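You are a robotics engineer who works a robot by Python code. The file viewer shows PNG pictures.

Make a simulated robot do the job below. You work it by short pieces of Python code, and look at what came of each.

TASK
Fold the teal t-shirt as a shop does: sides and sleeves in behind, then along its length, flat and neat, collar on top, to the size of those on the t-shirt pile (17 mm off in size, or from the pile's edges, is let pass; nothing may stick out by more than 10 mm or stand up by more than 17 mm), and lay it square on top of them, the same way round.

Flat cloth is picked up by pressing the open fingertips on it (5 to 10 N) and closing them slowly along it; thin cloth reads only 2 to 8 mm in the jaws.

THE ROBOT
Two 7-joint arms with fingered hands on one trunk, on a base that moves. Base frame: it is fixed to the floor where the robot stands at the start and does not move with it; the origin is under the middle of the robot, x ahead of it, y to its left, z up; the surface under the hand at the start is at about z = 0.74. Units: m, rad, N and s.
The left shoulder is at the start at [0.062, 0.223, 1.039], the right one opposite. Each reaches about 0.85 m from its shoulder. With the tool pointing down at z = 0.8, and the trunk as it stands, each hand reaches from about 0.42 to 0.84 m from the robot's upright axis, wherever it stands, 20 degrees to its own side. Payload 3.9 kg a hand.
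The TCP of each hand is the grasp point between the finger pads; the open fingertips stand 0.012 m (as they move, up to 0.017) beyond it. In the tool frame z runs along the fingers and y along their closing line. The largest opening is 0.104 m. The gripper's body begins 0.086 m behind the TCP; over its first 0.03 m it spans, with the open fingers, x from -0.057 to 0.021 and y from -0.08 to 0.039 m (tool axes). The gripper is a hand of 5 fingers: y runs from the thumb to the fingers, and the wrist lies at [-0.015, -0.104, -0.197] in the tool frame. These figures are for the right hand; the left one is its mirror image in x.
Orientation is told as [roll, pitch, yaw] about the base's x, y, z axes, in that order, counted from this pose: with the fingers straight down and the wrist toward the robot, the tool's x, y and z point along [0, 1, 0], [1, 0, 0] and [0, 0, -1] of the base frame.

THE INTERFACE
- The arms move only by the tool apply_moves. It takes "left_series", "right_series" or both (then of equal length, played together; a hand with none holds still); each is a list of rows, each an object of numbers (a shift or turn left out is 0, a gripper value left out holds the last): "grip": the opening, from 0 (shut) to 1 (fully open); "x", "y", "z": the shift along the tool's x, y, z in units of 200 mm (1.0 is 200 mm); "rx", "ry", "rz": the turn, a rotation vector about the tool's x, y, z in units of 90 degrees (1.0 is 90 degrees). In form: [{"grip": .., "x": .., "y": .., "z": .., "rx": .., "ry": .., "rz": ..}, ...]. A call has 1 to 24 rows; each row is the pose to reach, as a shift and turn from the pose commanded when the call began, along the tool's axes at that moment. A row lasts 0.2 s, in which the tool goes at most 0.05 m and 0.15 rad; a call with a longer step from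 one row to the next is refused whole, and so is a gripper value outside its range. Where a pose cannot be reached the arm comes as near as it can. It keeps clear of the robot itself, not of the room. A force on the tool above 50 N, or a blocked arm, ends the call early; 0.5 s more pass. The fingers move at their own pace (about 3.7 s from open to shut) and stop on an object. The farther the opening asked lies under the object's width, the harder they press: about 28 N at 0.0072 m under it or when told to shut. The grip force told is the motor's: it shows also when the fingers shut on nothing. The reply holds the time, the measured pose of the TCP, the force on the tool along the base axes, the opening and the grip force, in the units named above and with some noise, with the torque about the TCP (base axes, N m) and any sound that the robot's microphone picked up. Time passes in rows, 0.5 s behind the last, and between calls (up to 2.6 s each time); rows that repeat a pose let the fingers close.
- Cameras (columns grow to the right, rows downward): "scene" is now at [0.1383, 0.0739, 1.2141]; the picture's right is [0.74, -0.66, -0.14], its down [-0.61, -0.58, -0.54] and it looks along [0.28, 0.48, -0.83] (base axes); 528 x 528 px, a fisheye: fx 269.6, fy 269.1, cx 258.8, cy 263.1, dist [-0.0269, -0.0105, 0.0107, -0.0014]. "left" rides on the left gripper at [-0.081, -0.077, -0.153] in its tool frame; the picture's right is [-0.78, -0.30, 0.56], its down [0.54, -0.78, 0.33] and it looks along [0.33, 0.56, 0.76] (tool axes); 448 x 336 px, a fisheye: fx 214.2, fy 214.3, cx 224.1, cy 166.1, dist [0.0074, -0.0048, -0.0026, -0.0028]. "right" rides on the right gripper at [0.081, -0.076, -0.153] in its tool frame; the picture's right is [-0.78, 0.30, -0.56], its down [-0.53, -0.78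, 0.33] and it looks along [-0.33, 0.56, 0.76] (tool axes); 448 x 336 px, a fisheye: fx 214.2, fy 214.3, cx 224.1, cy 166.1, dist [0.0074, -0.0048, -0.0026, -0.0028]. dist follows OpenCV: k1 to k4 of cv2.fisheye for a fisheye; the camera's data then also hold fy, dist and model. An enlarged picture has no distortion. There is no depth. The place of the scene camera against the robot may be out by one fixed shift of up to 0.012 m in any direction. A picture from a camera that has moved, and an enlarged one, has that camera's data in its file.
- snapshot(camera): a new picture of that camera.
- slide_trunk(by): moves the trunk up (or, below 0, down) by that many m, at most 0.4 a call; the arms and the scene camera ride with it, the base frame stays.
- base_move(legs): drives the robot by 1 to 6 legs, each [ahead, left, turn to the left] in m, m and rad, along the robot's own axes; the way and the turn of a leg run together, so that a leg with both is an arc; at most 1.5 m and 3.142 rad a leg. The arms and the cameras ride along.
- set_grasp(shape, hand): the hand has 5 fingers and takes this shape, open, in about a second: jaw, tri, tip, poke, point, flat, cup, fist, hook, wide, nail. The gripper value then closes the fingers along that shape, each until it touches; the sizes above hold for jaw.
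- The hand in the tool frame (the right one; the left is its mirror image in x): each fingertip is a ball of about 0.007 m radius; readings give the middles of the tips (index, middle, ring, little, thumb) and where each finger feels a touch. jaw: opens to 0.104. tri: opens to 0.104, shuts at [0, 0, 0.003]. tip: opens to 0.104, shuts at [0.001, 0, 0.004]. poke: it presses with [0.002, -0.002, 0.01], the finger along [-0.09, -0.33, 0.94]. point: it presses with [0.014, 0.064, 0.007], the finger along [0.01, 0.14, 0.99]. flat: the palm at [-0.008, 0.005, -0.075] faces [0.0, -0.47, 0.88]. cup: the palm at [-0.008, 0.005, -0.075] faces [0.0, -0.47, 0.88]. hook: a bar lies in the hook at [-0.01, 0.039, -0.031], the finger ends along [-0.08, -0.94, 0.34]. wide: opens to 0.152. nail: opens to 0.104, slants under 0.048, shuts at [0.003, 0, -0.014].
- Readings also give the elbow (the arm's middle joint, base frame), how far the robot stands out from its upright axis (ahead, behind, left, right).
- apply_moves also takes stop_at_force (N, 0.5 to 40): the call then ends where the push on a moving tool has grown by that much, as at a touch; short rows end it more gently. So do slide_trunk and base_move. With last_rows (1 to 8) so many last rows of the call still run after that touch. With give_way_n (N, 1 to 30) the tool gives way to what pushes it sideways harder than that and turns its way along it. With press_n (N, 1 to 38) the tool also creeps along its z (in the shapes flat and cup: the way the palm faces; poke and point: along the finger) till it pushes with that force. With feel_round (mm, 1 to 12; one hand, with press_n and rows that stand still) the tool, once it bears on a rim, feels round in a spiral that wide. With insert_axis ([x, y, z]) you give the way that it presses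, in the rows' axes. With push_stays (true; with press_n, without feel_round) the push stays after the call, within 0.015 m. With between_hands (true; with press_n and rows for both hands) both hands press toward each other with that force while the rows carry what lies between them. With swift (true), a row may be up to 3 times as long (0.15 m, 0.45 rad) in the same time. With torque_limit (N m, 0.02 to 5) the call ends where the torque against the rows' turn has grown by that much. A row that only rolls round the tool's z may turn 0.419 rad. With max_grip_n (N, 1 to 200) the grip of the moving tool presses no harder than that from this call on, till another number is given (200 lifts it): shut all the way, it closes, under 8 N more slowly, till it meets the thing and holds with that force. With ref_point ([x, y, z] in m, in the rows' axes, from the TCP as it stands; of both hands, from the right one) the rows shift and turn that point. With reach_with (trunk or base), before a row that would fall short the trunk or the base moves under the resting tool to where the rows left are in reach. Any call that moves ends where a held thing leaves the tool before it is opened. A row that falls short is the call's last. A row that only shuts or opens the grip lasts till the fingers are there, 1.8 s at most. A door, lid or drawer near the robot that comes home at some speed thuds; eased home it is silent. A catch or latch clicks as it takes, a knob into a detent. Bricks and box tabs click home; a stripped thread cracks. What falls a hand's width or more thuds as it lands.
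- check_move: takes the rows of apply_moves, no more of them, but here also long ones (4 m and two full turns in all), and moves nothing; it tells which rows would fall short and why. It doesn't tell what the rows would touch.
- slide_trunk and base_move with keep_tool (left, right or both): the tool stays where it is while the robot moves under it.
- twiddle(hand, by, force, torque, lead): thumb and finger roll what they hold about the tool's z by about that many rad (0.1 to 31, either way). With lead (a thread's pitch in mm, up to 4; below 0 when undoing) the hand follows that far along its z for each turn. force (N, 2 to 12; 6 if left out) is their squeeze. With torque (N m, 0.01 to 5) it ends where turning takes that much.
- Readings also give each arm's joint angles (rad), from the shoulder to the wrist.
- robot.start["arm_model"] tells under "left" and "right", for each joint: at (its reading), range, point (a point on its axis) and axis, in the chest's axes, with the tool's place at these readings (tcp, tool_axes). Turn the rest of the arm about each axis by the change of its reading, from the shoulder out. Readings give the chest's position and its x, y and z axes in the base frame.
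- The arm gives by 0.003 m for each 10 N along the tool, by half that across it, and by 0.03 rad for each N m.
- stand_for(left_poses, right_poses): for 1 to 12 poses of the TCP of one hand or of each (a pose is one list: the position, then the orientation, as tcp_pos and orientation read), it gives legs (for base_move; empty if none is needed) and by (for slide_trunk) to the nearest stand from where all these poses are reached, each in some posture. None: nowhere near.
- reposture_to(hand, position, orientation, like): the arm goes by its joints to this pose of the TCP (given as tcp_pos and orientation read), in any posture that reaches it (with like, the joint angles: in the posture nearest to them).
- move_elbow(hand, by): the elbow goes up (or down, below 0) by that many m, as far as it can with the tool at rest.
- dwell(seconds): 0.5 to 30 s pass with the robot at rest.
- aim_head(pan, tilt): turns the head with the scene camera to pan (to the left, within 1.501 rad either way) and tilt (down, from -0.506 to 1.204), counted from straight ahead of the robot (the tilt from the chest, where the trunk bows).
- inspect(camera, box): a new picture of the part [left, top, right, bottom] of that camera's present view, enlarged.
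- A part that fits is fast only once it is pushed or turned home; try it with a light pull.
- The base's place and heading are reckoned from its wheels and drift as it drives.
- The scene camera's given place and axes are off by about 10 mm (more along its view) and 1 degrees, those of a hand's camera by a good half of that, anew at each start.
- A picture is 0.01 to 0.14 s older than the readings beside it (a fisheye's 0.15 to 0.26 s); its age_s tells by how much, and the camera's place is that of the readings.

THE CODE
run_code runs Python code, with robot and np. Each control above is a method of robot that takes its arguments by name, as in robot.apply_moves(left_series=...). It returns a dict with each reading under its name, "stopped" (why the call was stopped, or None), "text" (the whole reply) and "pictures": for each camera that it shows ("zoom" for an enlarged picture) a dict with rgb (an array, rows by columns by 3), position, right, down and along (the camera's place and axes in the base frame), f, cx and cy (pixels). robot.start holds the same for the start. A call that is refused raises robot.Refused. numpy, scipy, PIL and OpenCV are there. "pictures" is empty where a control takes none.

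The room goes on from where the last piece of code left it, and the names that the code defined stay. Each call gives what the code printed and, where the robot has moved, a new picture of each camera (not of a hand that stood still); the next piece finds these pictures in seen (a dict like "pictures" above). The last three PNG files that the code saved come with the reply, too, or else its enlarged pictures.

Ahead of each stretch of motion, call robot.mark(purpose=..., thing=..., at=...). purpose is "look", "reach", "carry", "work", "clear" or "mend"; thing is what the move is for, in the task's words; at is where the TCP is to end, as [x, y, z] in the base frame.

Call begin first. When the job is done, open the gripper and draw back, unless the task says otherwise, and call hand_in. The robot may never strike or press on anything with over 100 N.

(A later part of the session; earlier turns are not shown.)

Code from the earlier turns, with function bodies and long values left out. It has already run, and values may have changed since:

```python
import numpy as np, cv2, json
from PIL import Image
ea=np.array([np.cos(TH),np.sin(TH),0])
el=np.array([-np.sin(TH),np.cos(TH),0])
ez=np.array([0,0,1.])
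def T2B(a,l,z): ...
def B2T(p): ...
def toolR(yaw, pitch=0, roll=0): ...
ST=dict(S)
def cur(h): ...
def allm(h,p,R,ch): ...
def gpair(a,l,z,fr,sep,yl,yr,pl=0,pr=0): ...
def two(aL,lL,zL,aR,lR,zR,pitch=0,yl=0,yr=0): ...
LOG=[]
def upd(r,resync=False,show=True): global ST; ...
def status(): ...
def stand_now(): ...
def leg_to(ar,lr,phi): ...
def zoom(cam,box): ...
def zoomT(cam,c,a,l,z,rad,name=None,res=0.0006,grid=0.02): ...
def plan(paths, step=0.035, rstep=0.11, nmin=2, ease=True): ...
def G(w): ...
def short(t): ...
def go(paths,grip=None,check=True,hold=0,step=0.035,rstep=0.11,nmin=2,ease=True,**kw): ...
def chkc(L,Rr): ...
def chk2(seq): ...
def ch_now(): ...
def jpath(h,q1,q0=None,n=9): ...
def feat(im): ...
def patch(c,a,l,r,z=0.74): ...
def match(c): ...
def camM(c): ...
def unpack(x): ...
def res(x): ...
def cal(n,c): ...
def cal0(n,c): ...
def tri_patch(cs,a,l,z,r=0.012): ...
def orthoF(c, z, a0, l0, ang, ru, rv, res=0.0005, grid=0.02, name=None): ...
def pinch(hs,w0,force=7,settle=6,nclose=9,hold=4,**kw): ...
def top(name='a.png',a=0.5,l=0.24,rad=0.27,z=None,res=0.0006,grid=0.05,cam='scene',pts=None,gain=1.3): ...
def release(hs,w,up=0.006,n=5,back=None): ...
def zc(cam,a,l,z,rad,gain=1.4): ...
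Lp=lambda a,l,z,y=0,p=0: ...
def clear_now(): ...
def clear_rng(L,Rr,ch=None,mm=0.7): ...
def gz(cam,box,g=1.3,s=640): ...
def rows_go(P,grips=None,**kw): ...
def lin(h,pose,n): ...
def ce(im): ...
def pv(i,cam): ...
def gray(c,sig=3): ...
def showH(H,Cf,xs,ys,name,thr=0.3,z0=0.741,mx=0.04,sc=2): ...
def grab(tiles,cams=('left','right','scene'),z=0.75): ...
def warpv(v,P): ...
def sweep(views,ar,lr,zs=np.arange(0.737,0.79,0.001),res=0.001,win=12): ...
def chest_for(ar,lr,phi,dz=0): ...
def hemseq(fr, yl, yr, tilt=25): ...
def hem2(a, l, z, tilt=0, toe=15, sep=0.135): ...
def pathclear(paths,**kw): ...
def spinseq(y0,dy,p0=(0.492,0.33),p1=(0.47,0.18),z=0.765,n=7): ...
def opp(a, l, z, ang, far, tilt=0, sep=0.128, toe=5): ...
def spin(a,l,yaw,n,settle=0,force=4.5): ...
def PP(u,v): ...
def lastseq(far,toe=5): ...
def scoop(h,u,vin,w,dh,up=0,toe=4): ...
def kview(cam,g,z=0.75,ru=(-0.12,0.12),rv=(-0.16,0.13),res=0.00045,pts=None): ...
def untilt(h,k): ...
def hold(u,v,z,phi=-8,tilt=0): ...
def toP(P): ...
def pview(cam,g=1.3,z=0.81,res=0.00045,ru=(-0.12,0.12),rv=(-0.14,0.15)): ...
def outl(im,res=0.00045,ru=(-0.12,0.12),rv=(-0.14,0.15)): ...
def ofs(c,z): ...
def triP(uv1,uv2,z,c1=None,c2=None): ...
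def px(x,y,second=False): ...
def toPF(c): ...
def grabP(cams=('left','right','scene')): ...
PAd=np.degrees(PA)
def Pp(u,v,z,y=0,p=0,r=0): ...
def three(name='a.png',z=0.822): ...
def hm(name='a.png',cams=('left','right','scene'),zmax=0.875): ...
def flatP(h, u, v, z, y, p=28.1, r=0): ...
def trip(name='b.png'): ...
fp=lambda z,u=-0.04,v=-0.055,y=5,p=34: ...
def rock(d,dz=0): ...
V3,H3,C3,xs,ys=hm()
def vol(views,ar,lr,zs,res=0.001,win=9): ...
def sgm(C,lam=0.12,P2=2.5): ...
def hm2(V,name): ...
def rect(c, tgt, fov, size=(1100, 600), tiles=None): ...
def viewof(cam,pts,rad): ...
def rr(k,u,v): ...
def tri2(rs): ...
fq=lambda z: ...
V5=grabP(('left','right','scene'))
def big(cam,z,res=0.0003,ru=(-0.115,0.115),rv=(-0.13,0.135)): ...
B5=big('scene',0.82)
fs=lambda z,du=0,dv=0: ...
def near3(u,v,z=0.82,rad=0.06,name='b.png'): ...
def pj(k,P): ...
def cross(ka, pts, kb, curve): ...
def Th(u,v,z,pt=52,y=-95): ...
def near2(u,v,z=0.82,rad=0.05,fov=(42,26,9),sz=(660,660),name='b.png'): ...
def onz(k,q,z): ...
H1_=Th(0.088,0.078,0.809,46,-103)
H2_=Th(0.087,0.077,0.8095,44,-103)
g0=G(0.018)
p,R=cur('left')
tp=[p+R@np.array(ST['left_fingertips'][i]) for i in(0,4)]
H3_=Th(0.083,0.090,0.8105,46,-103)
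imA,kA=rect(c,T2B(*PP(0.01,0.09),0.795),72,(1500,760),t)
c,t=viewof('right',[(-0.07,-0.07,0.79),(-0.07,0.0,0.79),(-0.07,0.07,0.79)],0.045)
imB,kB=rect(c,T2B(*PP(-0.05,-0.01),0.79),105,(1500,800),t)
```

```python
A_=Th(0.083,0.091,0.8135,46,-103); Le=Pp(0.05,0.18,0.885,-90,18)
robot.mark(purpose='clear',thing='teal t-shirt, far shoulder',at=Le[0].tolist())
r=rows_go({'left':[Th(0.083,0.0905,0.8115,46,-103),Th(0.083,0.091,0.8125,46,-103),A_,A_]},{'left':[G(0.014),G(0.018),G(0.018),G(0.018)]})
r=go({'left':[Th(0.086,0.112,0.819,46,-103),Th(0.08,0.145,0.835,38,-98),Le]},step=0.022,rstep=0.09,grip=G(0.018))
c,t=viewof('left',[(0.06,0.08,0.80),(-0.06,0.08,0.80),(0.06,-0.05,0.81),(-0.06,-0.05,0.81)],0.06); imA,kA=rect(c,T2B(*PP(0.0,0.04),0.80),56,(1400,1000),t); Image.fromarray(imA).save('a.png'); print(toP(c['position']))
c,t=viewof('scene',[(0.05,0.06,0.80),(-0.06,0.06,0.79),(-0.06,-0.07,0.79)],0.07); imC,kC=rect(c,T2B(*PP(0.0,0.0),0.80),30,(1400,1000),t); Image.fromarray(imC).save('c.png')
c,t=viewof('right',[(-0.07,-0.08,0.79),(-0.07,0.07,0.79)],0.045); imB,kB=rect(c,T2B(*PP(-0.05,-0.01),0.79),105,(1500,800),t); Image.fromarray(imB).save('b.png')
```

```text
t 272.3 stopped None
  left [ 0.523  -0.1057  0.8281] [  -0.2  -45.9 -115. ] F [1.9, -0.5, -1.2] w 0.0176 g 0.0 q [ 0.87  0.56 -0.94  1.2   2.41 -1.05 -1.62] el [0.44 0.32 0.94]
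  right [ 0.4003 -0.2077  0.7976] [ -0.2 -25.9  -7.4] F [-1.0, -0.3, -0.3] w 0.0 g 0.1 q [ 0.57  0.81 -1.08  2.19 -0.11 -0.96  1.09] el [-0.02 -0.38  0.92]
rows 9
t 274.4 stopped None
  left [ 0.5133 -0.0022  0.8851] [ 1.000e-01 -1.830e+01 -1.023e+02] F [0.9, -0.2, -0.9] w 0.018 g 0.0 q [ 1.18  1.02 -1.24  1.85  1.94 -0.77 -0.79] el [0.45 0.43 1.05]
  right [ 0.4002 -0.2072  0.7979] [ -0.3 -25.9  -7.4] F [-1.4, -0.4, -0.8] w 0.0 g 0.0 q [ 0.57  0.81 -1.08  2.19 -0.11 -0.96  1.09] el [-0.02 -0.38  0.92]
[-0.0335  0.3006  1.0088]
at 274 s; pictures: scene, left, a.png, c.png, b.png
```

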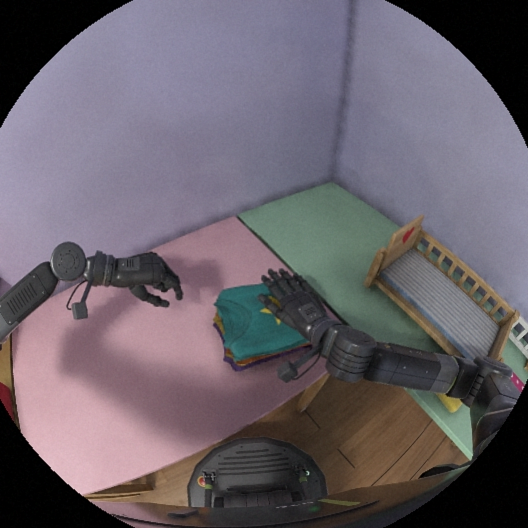

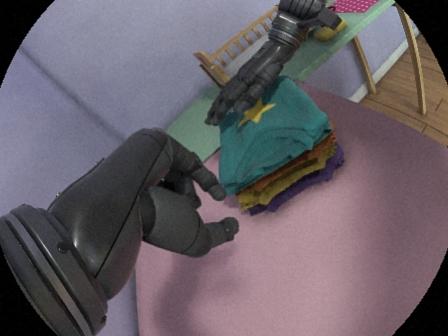

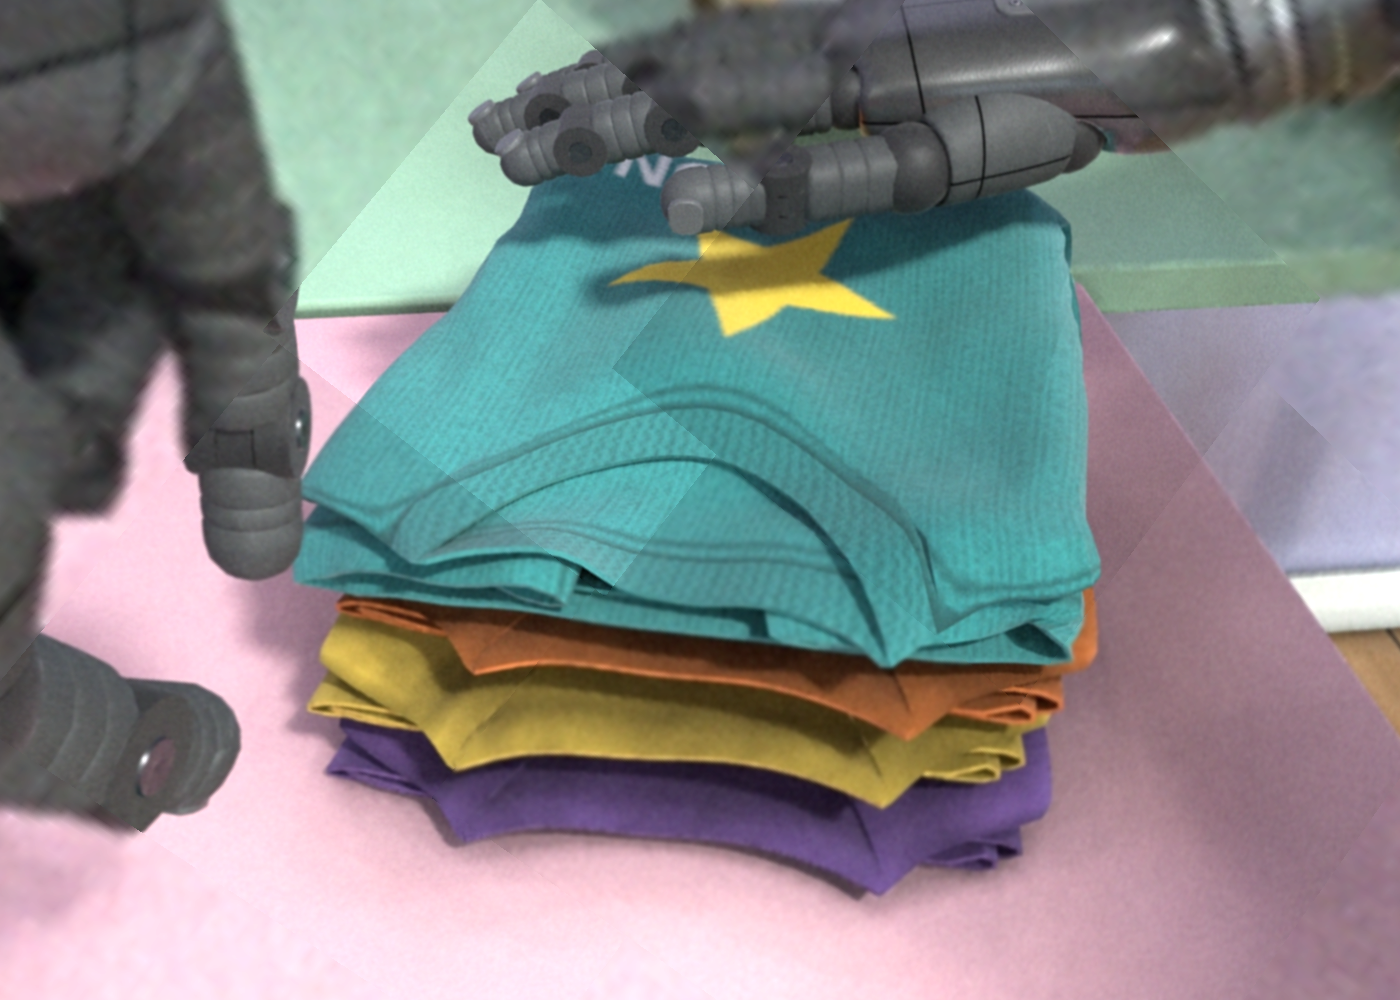

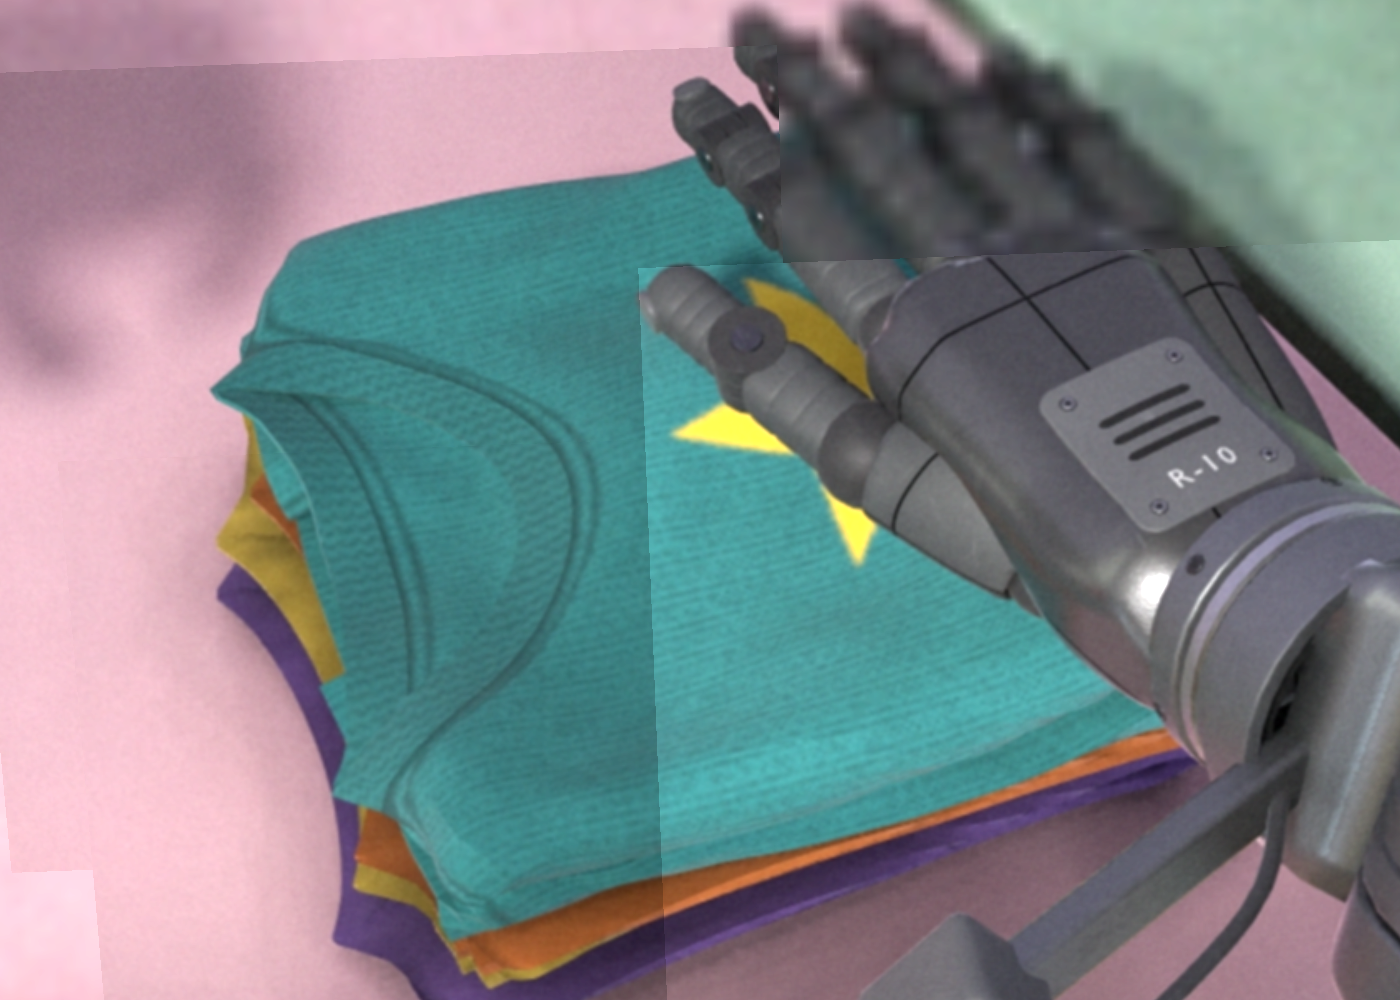

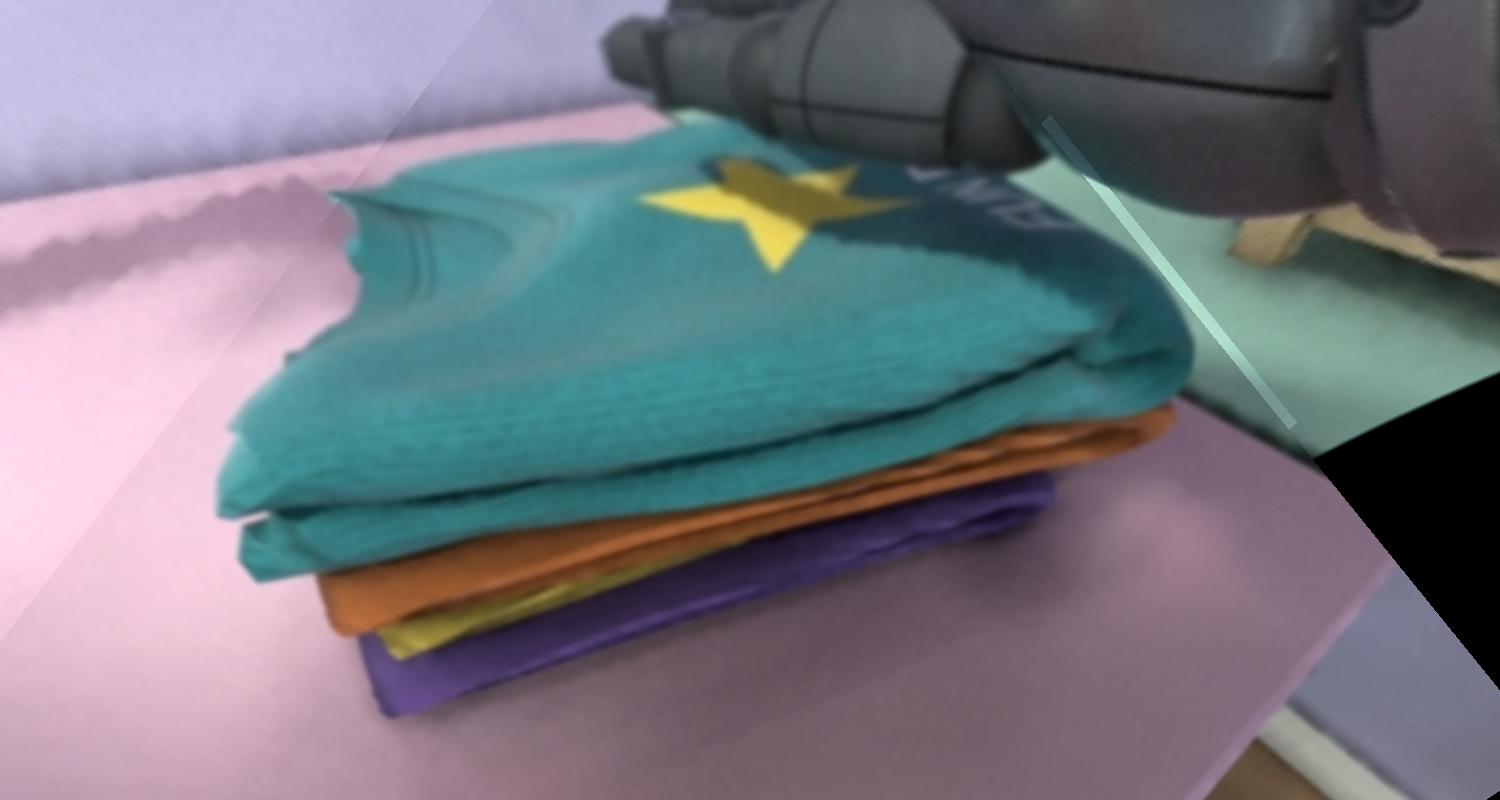

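```python
for n,a,b in(('or far',(477,673),(252,492)),('or near',(909,740),(356,862)),('ye far',(459,770),(217,543)),('ye near',(884,806),(354,888)),('pu far',(465,843),(218,595)),('pu near',(878,893),(334,940)),('teal far',(412,562),(211,389)),('teal near',(890,667),(334,797))):
    print(n,*tri2([rr(kA,*a),rr(kC,*b)]))
def orthoV(view,z,ru=(-0.125,0.115),rv=(-0.14,0.135),res=0.0003,g=1.4):
    xs_=np.arange(ru[1],ru[0],-res); ys_=np.arange(rv[1],rv[0],-res); X,Y=np.meshgrid(xs_,ys_,indexing='ij')
    im=np.clip(warpv(view,X[...,None]*ea+Y[...,None]*el+z*ez)*g,0,255).astype(np.uint8).copy(); ov=im.copy()
    for u in np.arange(-0.14,0.14,0.02):
        i=int(round((ru[1]-u)/res)); cv2.line(ov,(0,i),(len(ys_),i),(255,255,255),1); j=int(round((rv[1]-u)/res)); cv2.line(ov,(j,0),(j,len(xs_)),(255,255,255),1)
    im=cv2.addWeighted(im,0.8,ov,0.2,0)
    for u in np.arange(-0.14,0.14,0.02):
        cv2.putText(im,'%d'%round(u*1000),(0,int((ru[1]-u)/res)-2),0,0.4,(255,255,0),1); cv2.putText(im,'%d'%round(u*1000),(int((rv[1]-u)/res)+2,10),0,0.4,(255,255,0),1)
    return outl(im,res,ru,rv)
V6=grabP()
Image.fromarray(np.hstack([orthoV(V5[0],0.795),orthoV(V6[0],0.795)])).save('a.png')
Image.fromarray(np.hstack([orthoV(V3[1],0.785),orthoV(V6[1],0.785)])).save('b.png')
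```

```text
or far [0.0467 0.0954 0.7902] [0.0026, 0.0026]
or near [-0.0527  0.1042  0.791 ] [0.0018, 0.0018]
ye far [0.0503 0.1065 0.7687] [0.0025, 0.0025]
ye near [-0.049   0.1059  0.7704] [0.002, 0.002]
pu far [0.0504 0.11   0.7458] [0.0025, 0.0025]
pu near [-0.0496  0.1137  0.7488] [0.0021, 0.0021]
teal far [0.0561 0.097  0.8234] [0.0014, 0.0014]
teal near [-0.0468  0.1044  0.8127] [0.0016, 0.0016]
at 274 s; pictures: a.png, b.png
```

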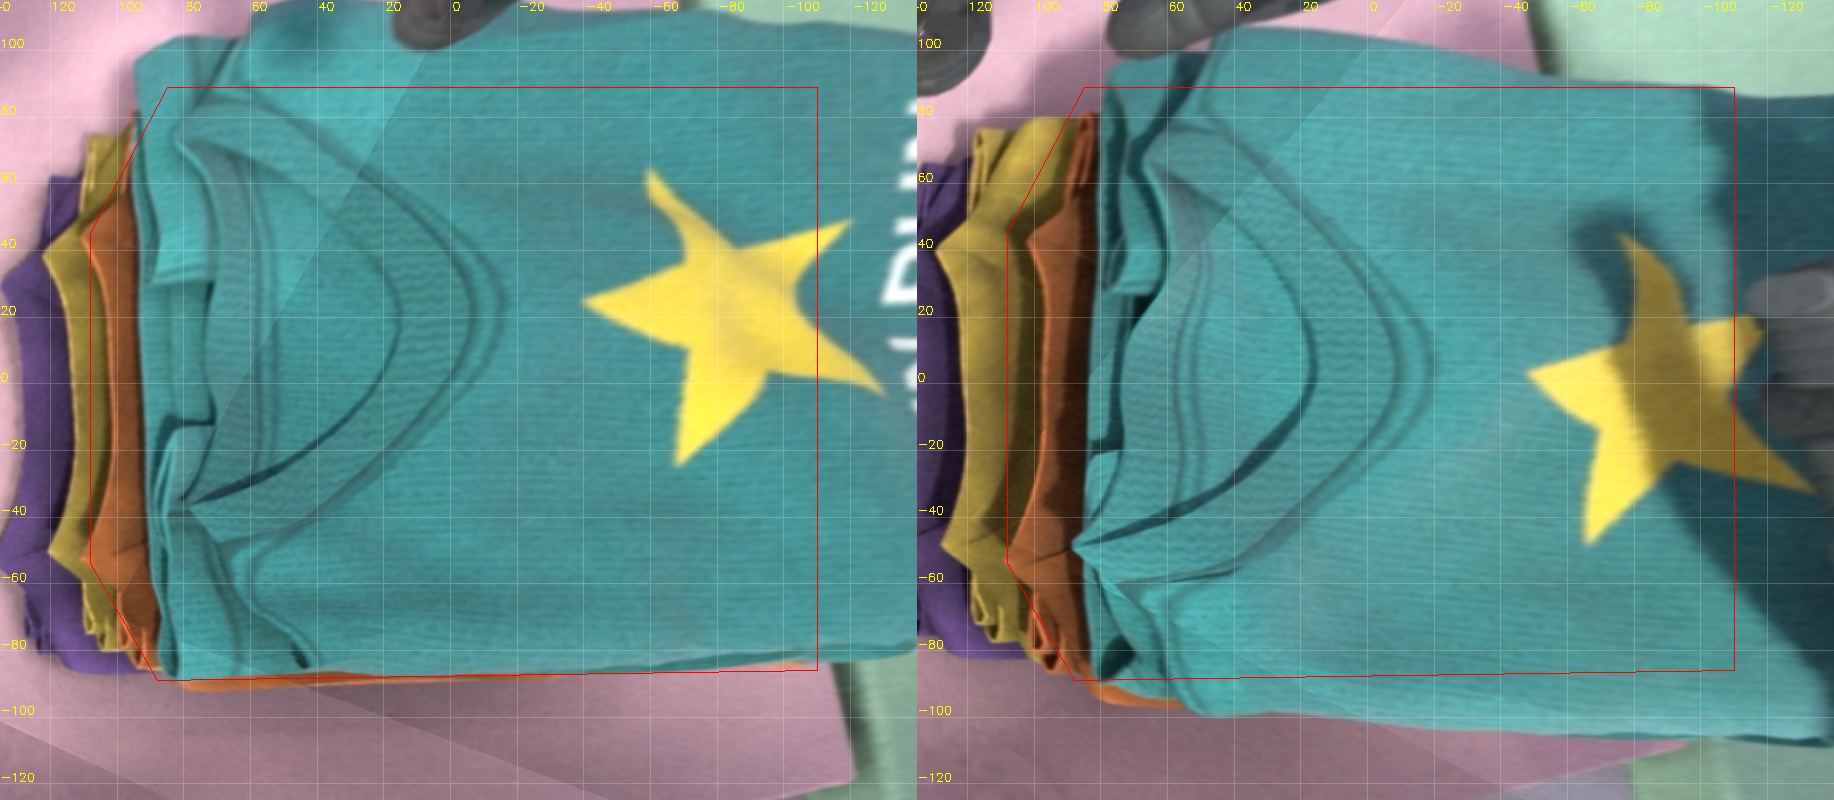

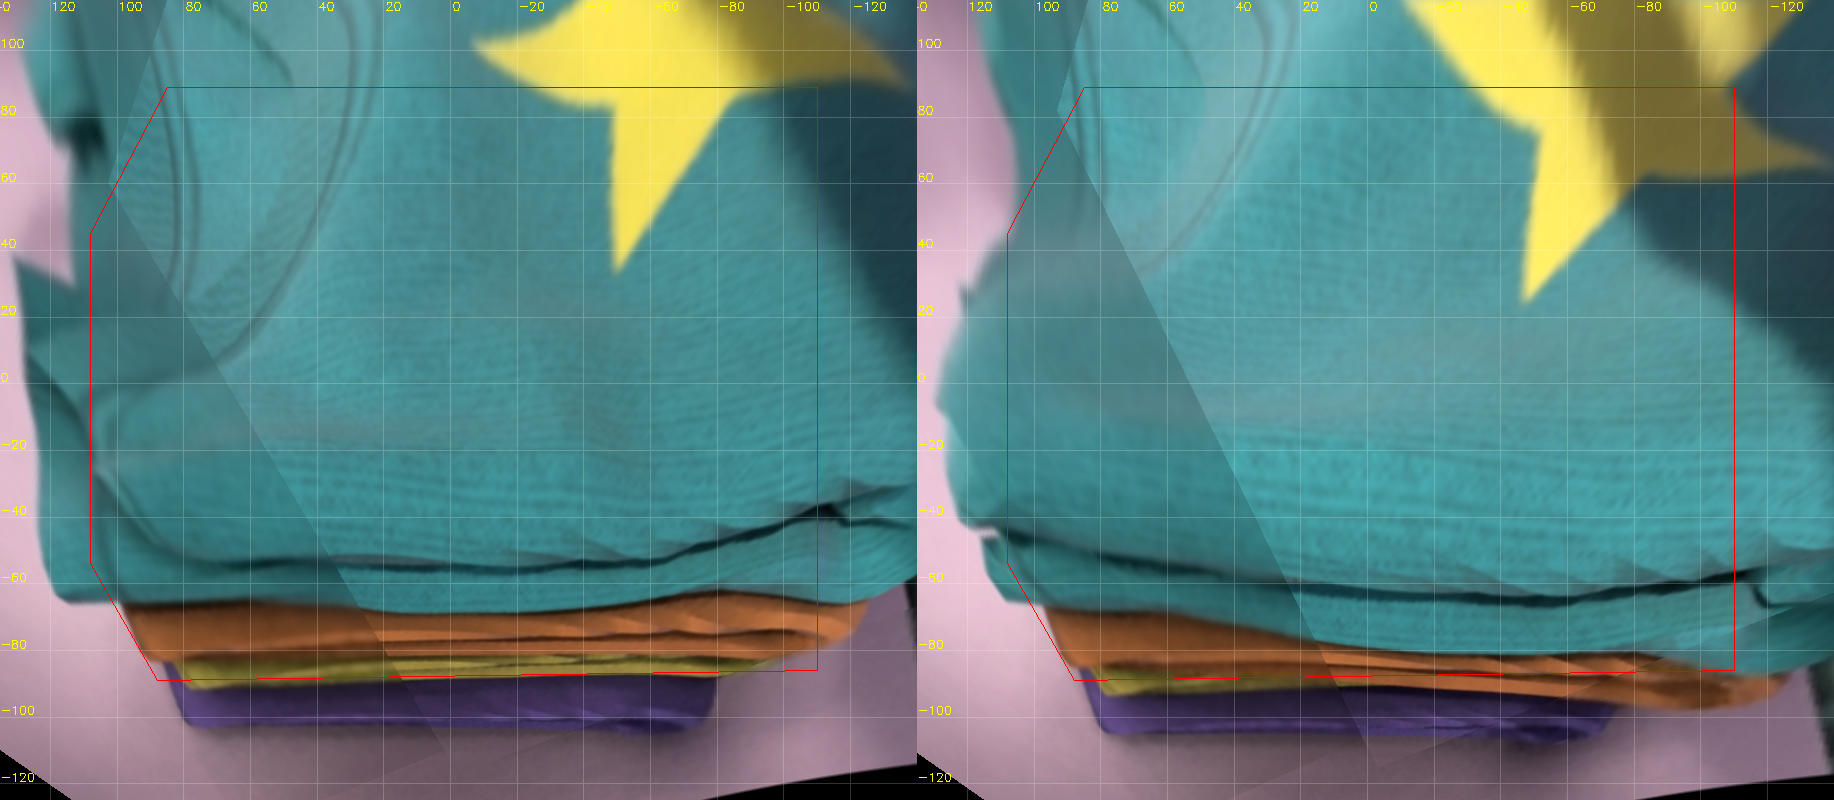

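```python
mt=np.array(ST['right_fingertips'][1]); TT=[np.array(t) for t in ST['right_fingertips']]
def Mp(u,v,z,y=15,p=-25):
    R=toolR(PAd+y,p); return (T2B(*PP(u,v),z)-R@mt,R)
for y in(5,15,25):
    for p in(0,-15,-30,-45):
        P_=Mp(-0.125,-0.09,0.79,y,p); A=allm('right',*P_,ch_now())
        print(y,p,None if A is None else round(A[0].max(),2),[tuple(toP(P_[0]+P_[1]@t).round(3)) for t in (TT[0],TT[2],TT[4])],'wrist',B2T(P_[0]+P_[1]@np.array([-0.015,-0.104,-0.197])).round(2))
```

```text
5 0 None [(np.float64(-0.137), np.float64(-0.069), np.float64(0.794)), (np.float64(-0.131), np.float64(-0.113), np.float64(0.793)), (np.float64(-0.178), np.float64(-0.044), np.float64(0.816))] wrist [ 0.08 -0.21  0.97]
5 -15 None [(np.float64(-0.136), np.float64(-0.069), np.float64(0.796)), (np.float64(-0.13), np.float64(-0.113), np.float64(0.795)), (np.float64(-0.17), np.float64(-0.043), np.float64(0.828))] wrist [ 0.13 -0.21  1.01]
5 -30 0.07 [(np.float64(-0.134), np.float64(-0.069), np.float64(0.798)), (np.float64(-0.129), np.float64(-0.113), np.float64(0.796)), (np.float64(-0.158), np.float64(-0.042), np.float64(0.837))] wrist [ 0.19 -0.22  1.05]
5 -45 0.28 [(np.float64(-0.131), np.float64(-0.069), np.float64(0.8)), (np.float64(-0.127), np.float64(-0.113), np.float64(0.798)), (np.float64(-0.145), np.float64(-0.041), np.float64(0.843))] wrist [ 0.26 -0.23  1.06]
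15 0 None [(np.float64(-0.14), np.float64(-0.072), np.float64(0.794)), (np.float64(-0.127), np.float64(-0.114), np.float64(0.793)), (np.float64(-0.185), np.float64(-0.054), np.float64(0.816))] wrist [ 0.07 -0.24  0.97]
15 -15 None [(np.float64(-0.139), np.float64(-0.071), np.float64(0.796)), (np.float64(-0.126), np.float64(-0.114), np.float64(0.795)), (np.float64(-0.177), np.float64(-0.052), np.float64(0.828))] wrist [ 0.13 -0.24  1.01]
15 -30 0.09 [(np.float64(-0.137), np.float64(-0.071), np.float64(0.798)), (np.float64(-0.125), np.float64(-0.113), np.float64(0.796)), (np.float64(-0.166), np.float64(-0.049), np.float64(0.837))] wrist [ 0.19 -0.24  1.05]
15 -45 0.29 [(np.float64(-0.135), np.float64(-0.07), np.float64(0.8)), (np.float64(-0.123), np.float64(-0.113), np.float64(0.798)), (np.float64(-0.153), np.float64(-0.045), np.float64(0.843))] wrist [ 0.26 -0.23  1.06]
25 0 0.05 [(np.float64(-0.143), np.float64(-0.075), np.float64(0.794)), (np.float64(-0.123), np.float64(-0.114), np.float64(0.793)), (np.float64(-0.19), np.float64(-0.065), np.float64(0.816))] wrist [ 0.08 -0.28  0.97]
25 -15 0.03 [(np.float64(-0.142), np.float64(-0.074), np.float64(0.796)), (np.float64(-0.122), np.float64(-0.113), np.float64(0.795)), (np.float64(-0.183), np.float64(-0.061), np.float64(0.828))] wrist [ 0.13 -0.27  1.01]
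25 -30 0.12 [(np.float64(-0.14), np.float64(-0.073), np.float64(0.798)), (np.float64(-0.121), np.float64(-0.113), np.float64(0.796)), (np.float64(-0.173), np.float64(-0.057), np.float64(0.837))] wrist [ 0.19 -0.25  1.05]
25 -45 0.3 [(np.float64(-0.138), np.float64(-0.072), np.float64(0.8)), (np.float64(-0.119), np.float64(-0.112), np.float64(0.798)), (np.float64(-0.161), np.float64(-0.051), np.float64(0.843))] wrist [ 0.26 -0.24  1.06]
at 274 s; pictures: none, as the robot has not moved
```

```python
W1=[Mp(-0.02,-0.07,0.885,10,2),Mp(-0.115,-0.087,0.865,18,-30),Mp(-0.130,-0.089,0.815,20,-45),Mp(-0.122,-0.089,0.79,20,-45)]
Pz=Mp(-0.095,-0.088,0.79,20,-45)
t=chkc(None,W1+[Pz]); print(t)
if 'every row' in t:
    robot.mark(purpose='mend',thing='t-shirt pile, square the orange shirt again',at=Pz[0].tolist())
    r=go({'right':W1},step=0.03,rstep=0.11)
    if r is not None and not r['stopped']:
        p,R=cur('right'); print(toP(p+R@np.array(ST['right_fingertips'][1])))
        c,t=viewof('right',[(-0.10,-0.08,0.79)],0.06); imB,kB=rect(c,T2B(*PP(-0.09,-0.06),0.79),50,(900,800),t)
        Image.fromarray(imB).save('b.png'); Image.fromarray(big('scene',0.79,ru=(-0.14,0.115),rv=(-0.14,0.135))).save('c.png')
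```

```text
every row is in reach
rows 15
t 278.6 stopped None
  left [ 0.5139 -0.0022  0.8851] [ 1.000e-01 -1.830e+01 -1.023e+02] F [0.8, -0.1, -0.7] w 0.018 g 0.0 q [ 1.17  1.02 -1.24  1.85  1.94 -0.77 -0.8 ] el [0.45 0.44 1.05]
  right [ 0.1976 -0.2303  0.8502] [-0.  44.9  7.8] F [-0.2, 0.2, -0.2] w 0.0 g 0.1 q [ 1.2   0.91 -1.29  2.21  1.39 -1.78  0.65] el [ 0.03 -0.43  1.04]
[-0.1216 -0.0886  0.7902]
at 279 s; pictures: scene, right, b.png, c.png
```

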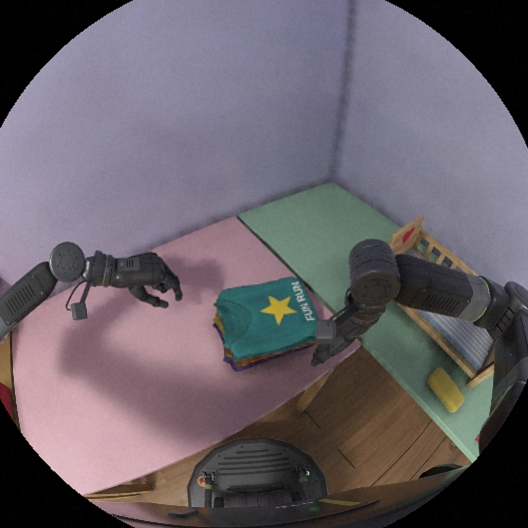

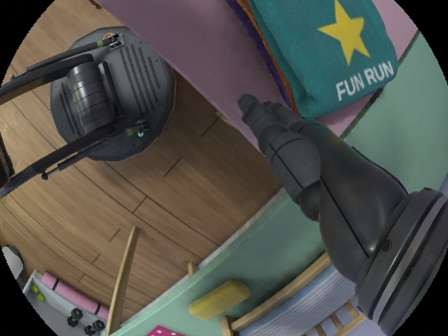

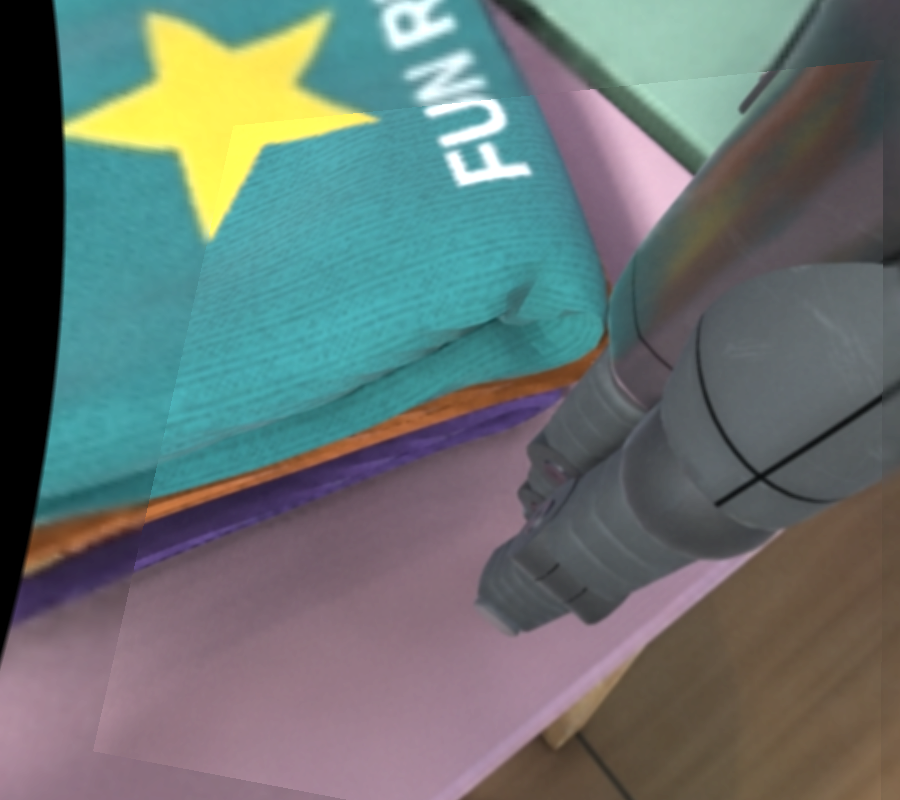

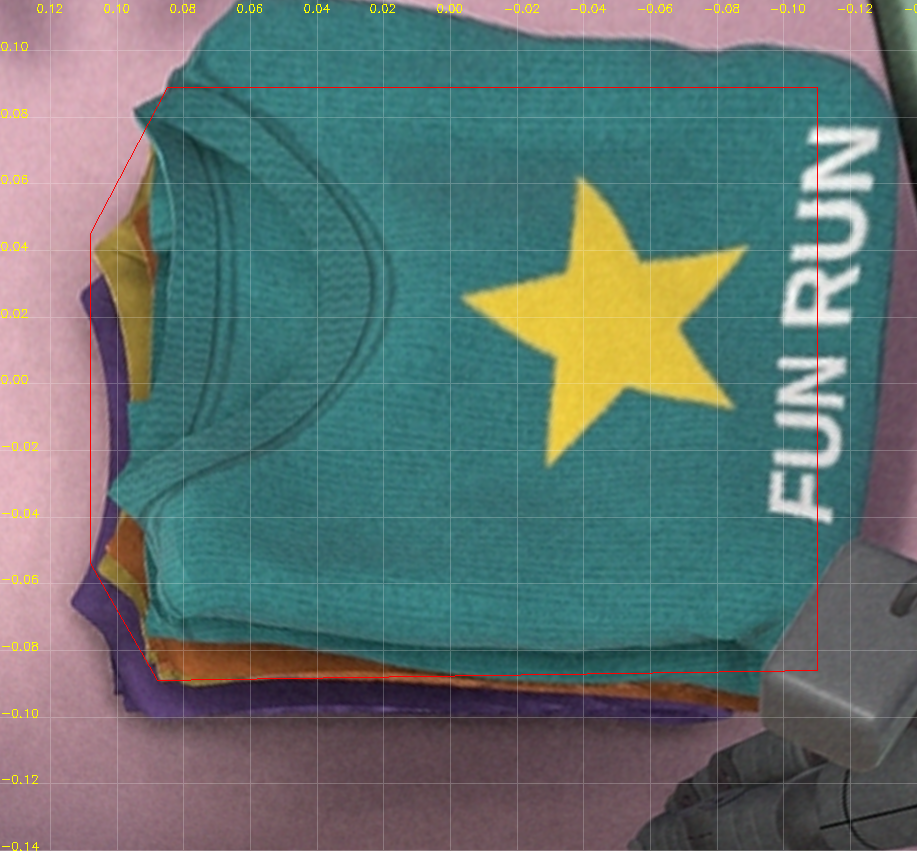

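```python
def prof():
    V=grabP(('left','scene')); return V
r=rows_go({'right':lin('right',Mp(-0.095,-0.088,0.79,20,-45),8)},stop_at_force=4)
p,R=cur('right'); print(toP(p+R@np.array(ST['right_fingertips'][1])),[x for x in r['text'].split('\n') if 'touch' in x or 'sound' in x])
V7=grabP()
Image.fromarray(np.hstack([orthoV(V5[2],0.79),orthoV(V7[2],0.79)])).save('a.png')
Image.fromarray(np.hstack([orthoV(V5[0],0.79),orthoV(V7[0],0.79)])).save('b.png')
```

```text
t 280.6 stopped None
  left [ 0.5141 -0.002   0.8851] [ 1.000e-01 -1.830e+01 -1.023e+02] F [0.7, 0.0, -0.7] w 0.018 g 0.1 q [ 1.17  1.02 -1.24  1.85  1.94 -0.77 -0.8 ] el [0.45 0.44 1.05]
  right [ 0.224  -0.2346  0.8502] [ 0.  45.   7.7] F [-0.4, 0.1, -0.3] w 0.0 g 0.1 q [ 1.22  0.85 -1.29  2.11  1.39 -1.79  0.61] el [ 0.05 -0.43  1.04]
[-0.0949 -0.0873  0.7901] ['right_touch: [-, -, [-0.0369, 0.1032, -0.0259], -, -]']
at 281 s; pictures: scene, right, a.png, b.png
```

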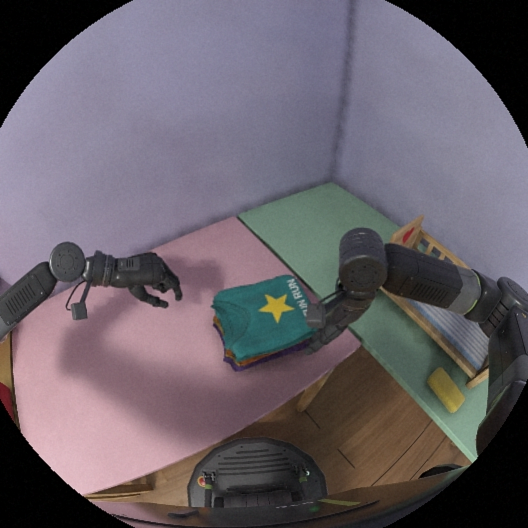

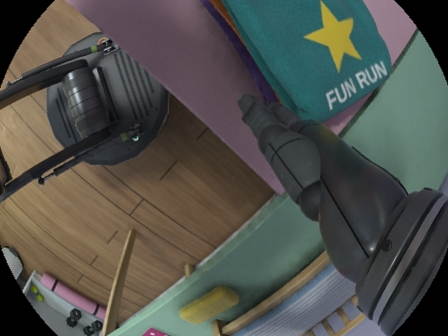

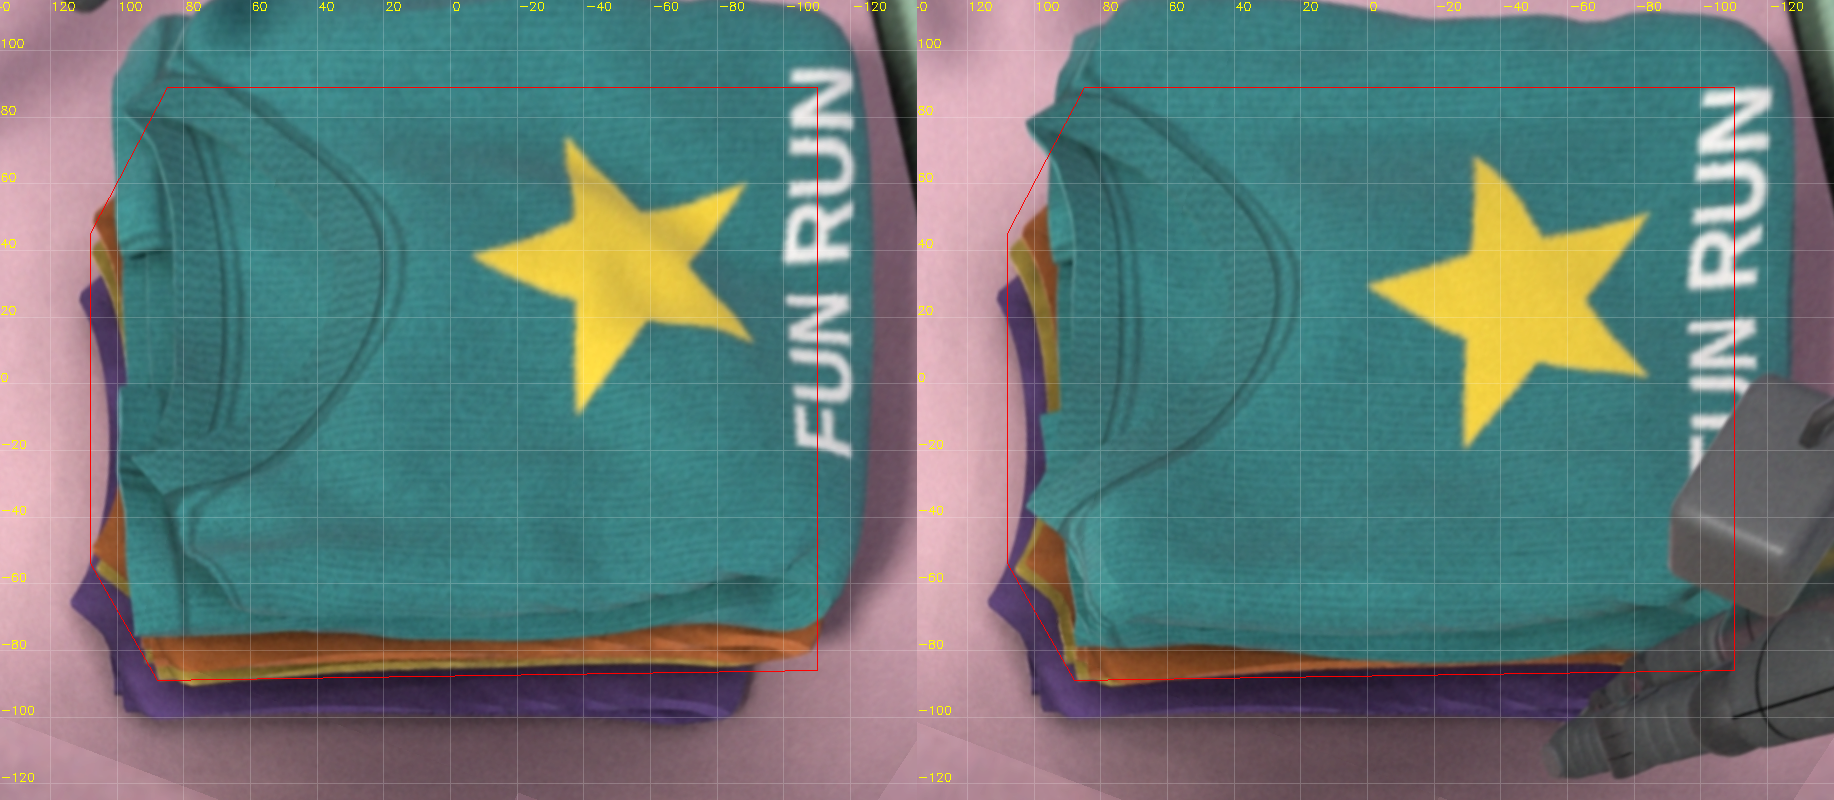

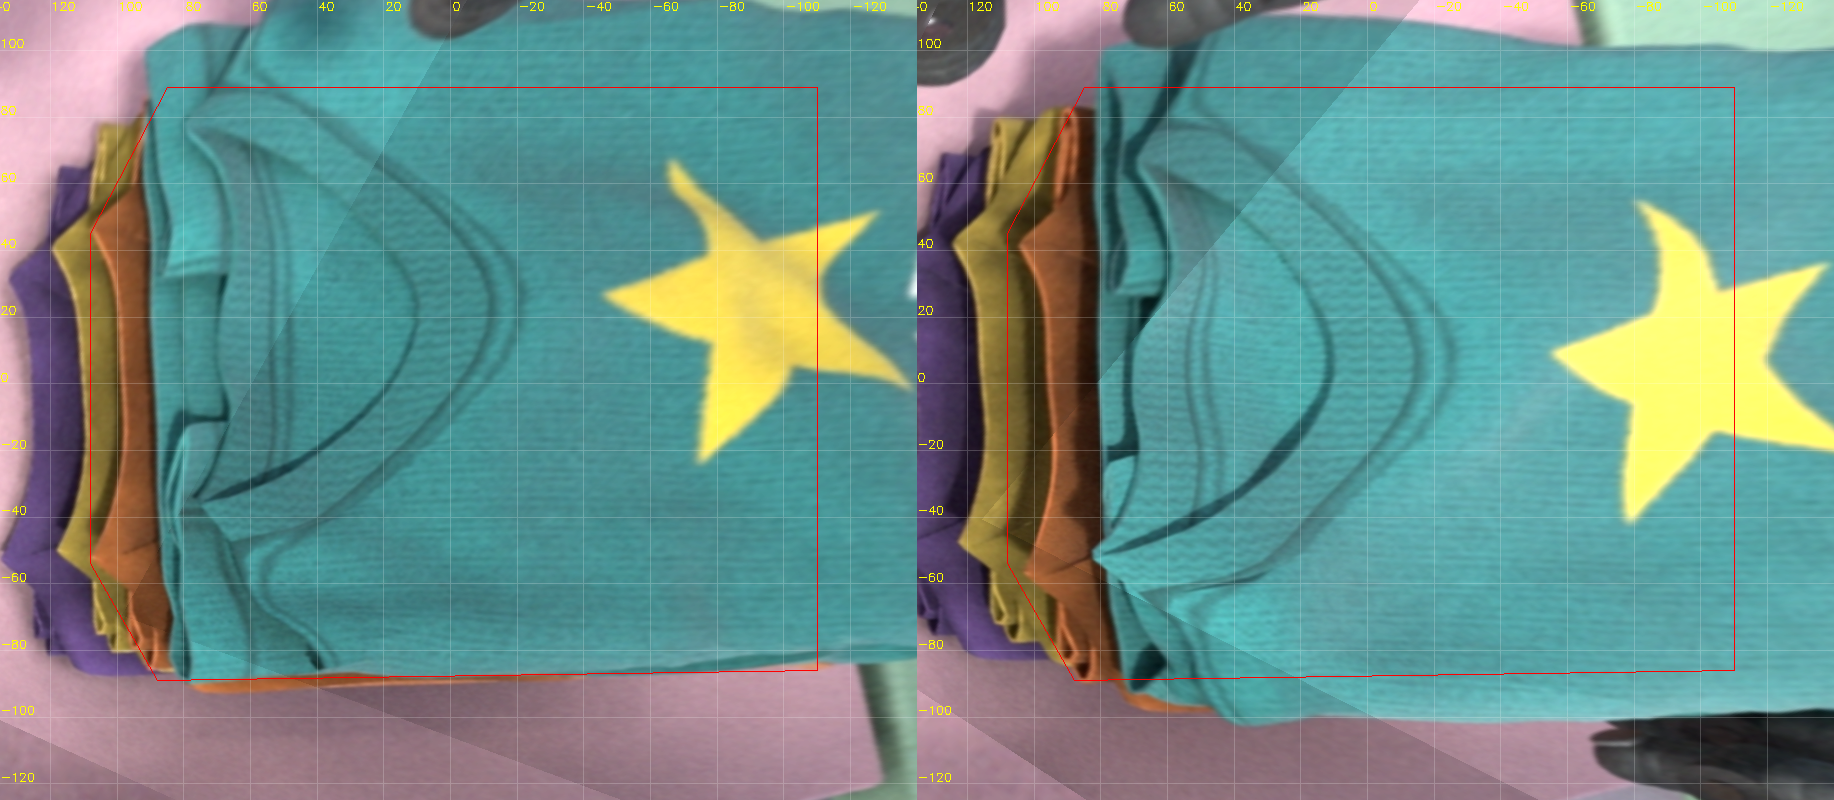

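```python
print([toP(cal(c,robot.snapshot(camera=c)['pictures'][c])['position']) for c in('left','right','scene')])
Image.fromarray(np.hstack([orthoV(V7[2],0.812),orthoV(V7[1],0.812)])).save('a.png')
H7,c7=hm2(V7,'b.png')
```

```text
[array([-0.0326,  0.301 ,  1.0088]), array([-0.1688, -0.0105,  1.0151]), array([-0.2978,  0.1275,  1.3147])]
at 281 s; pictures: a.png, b.png
```

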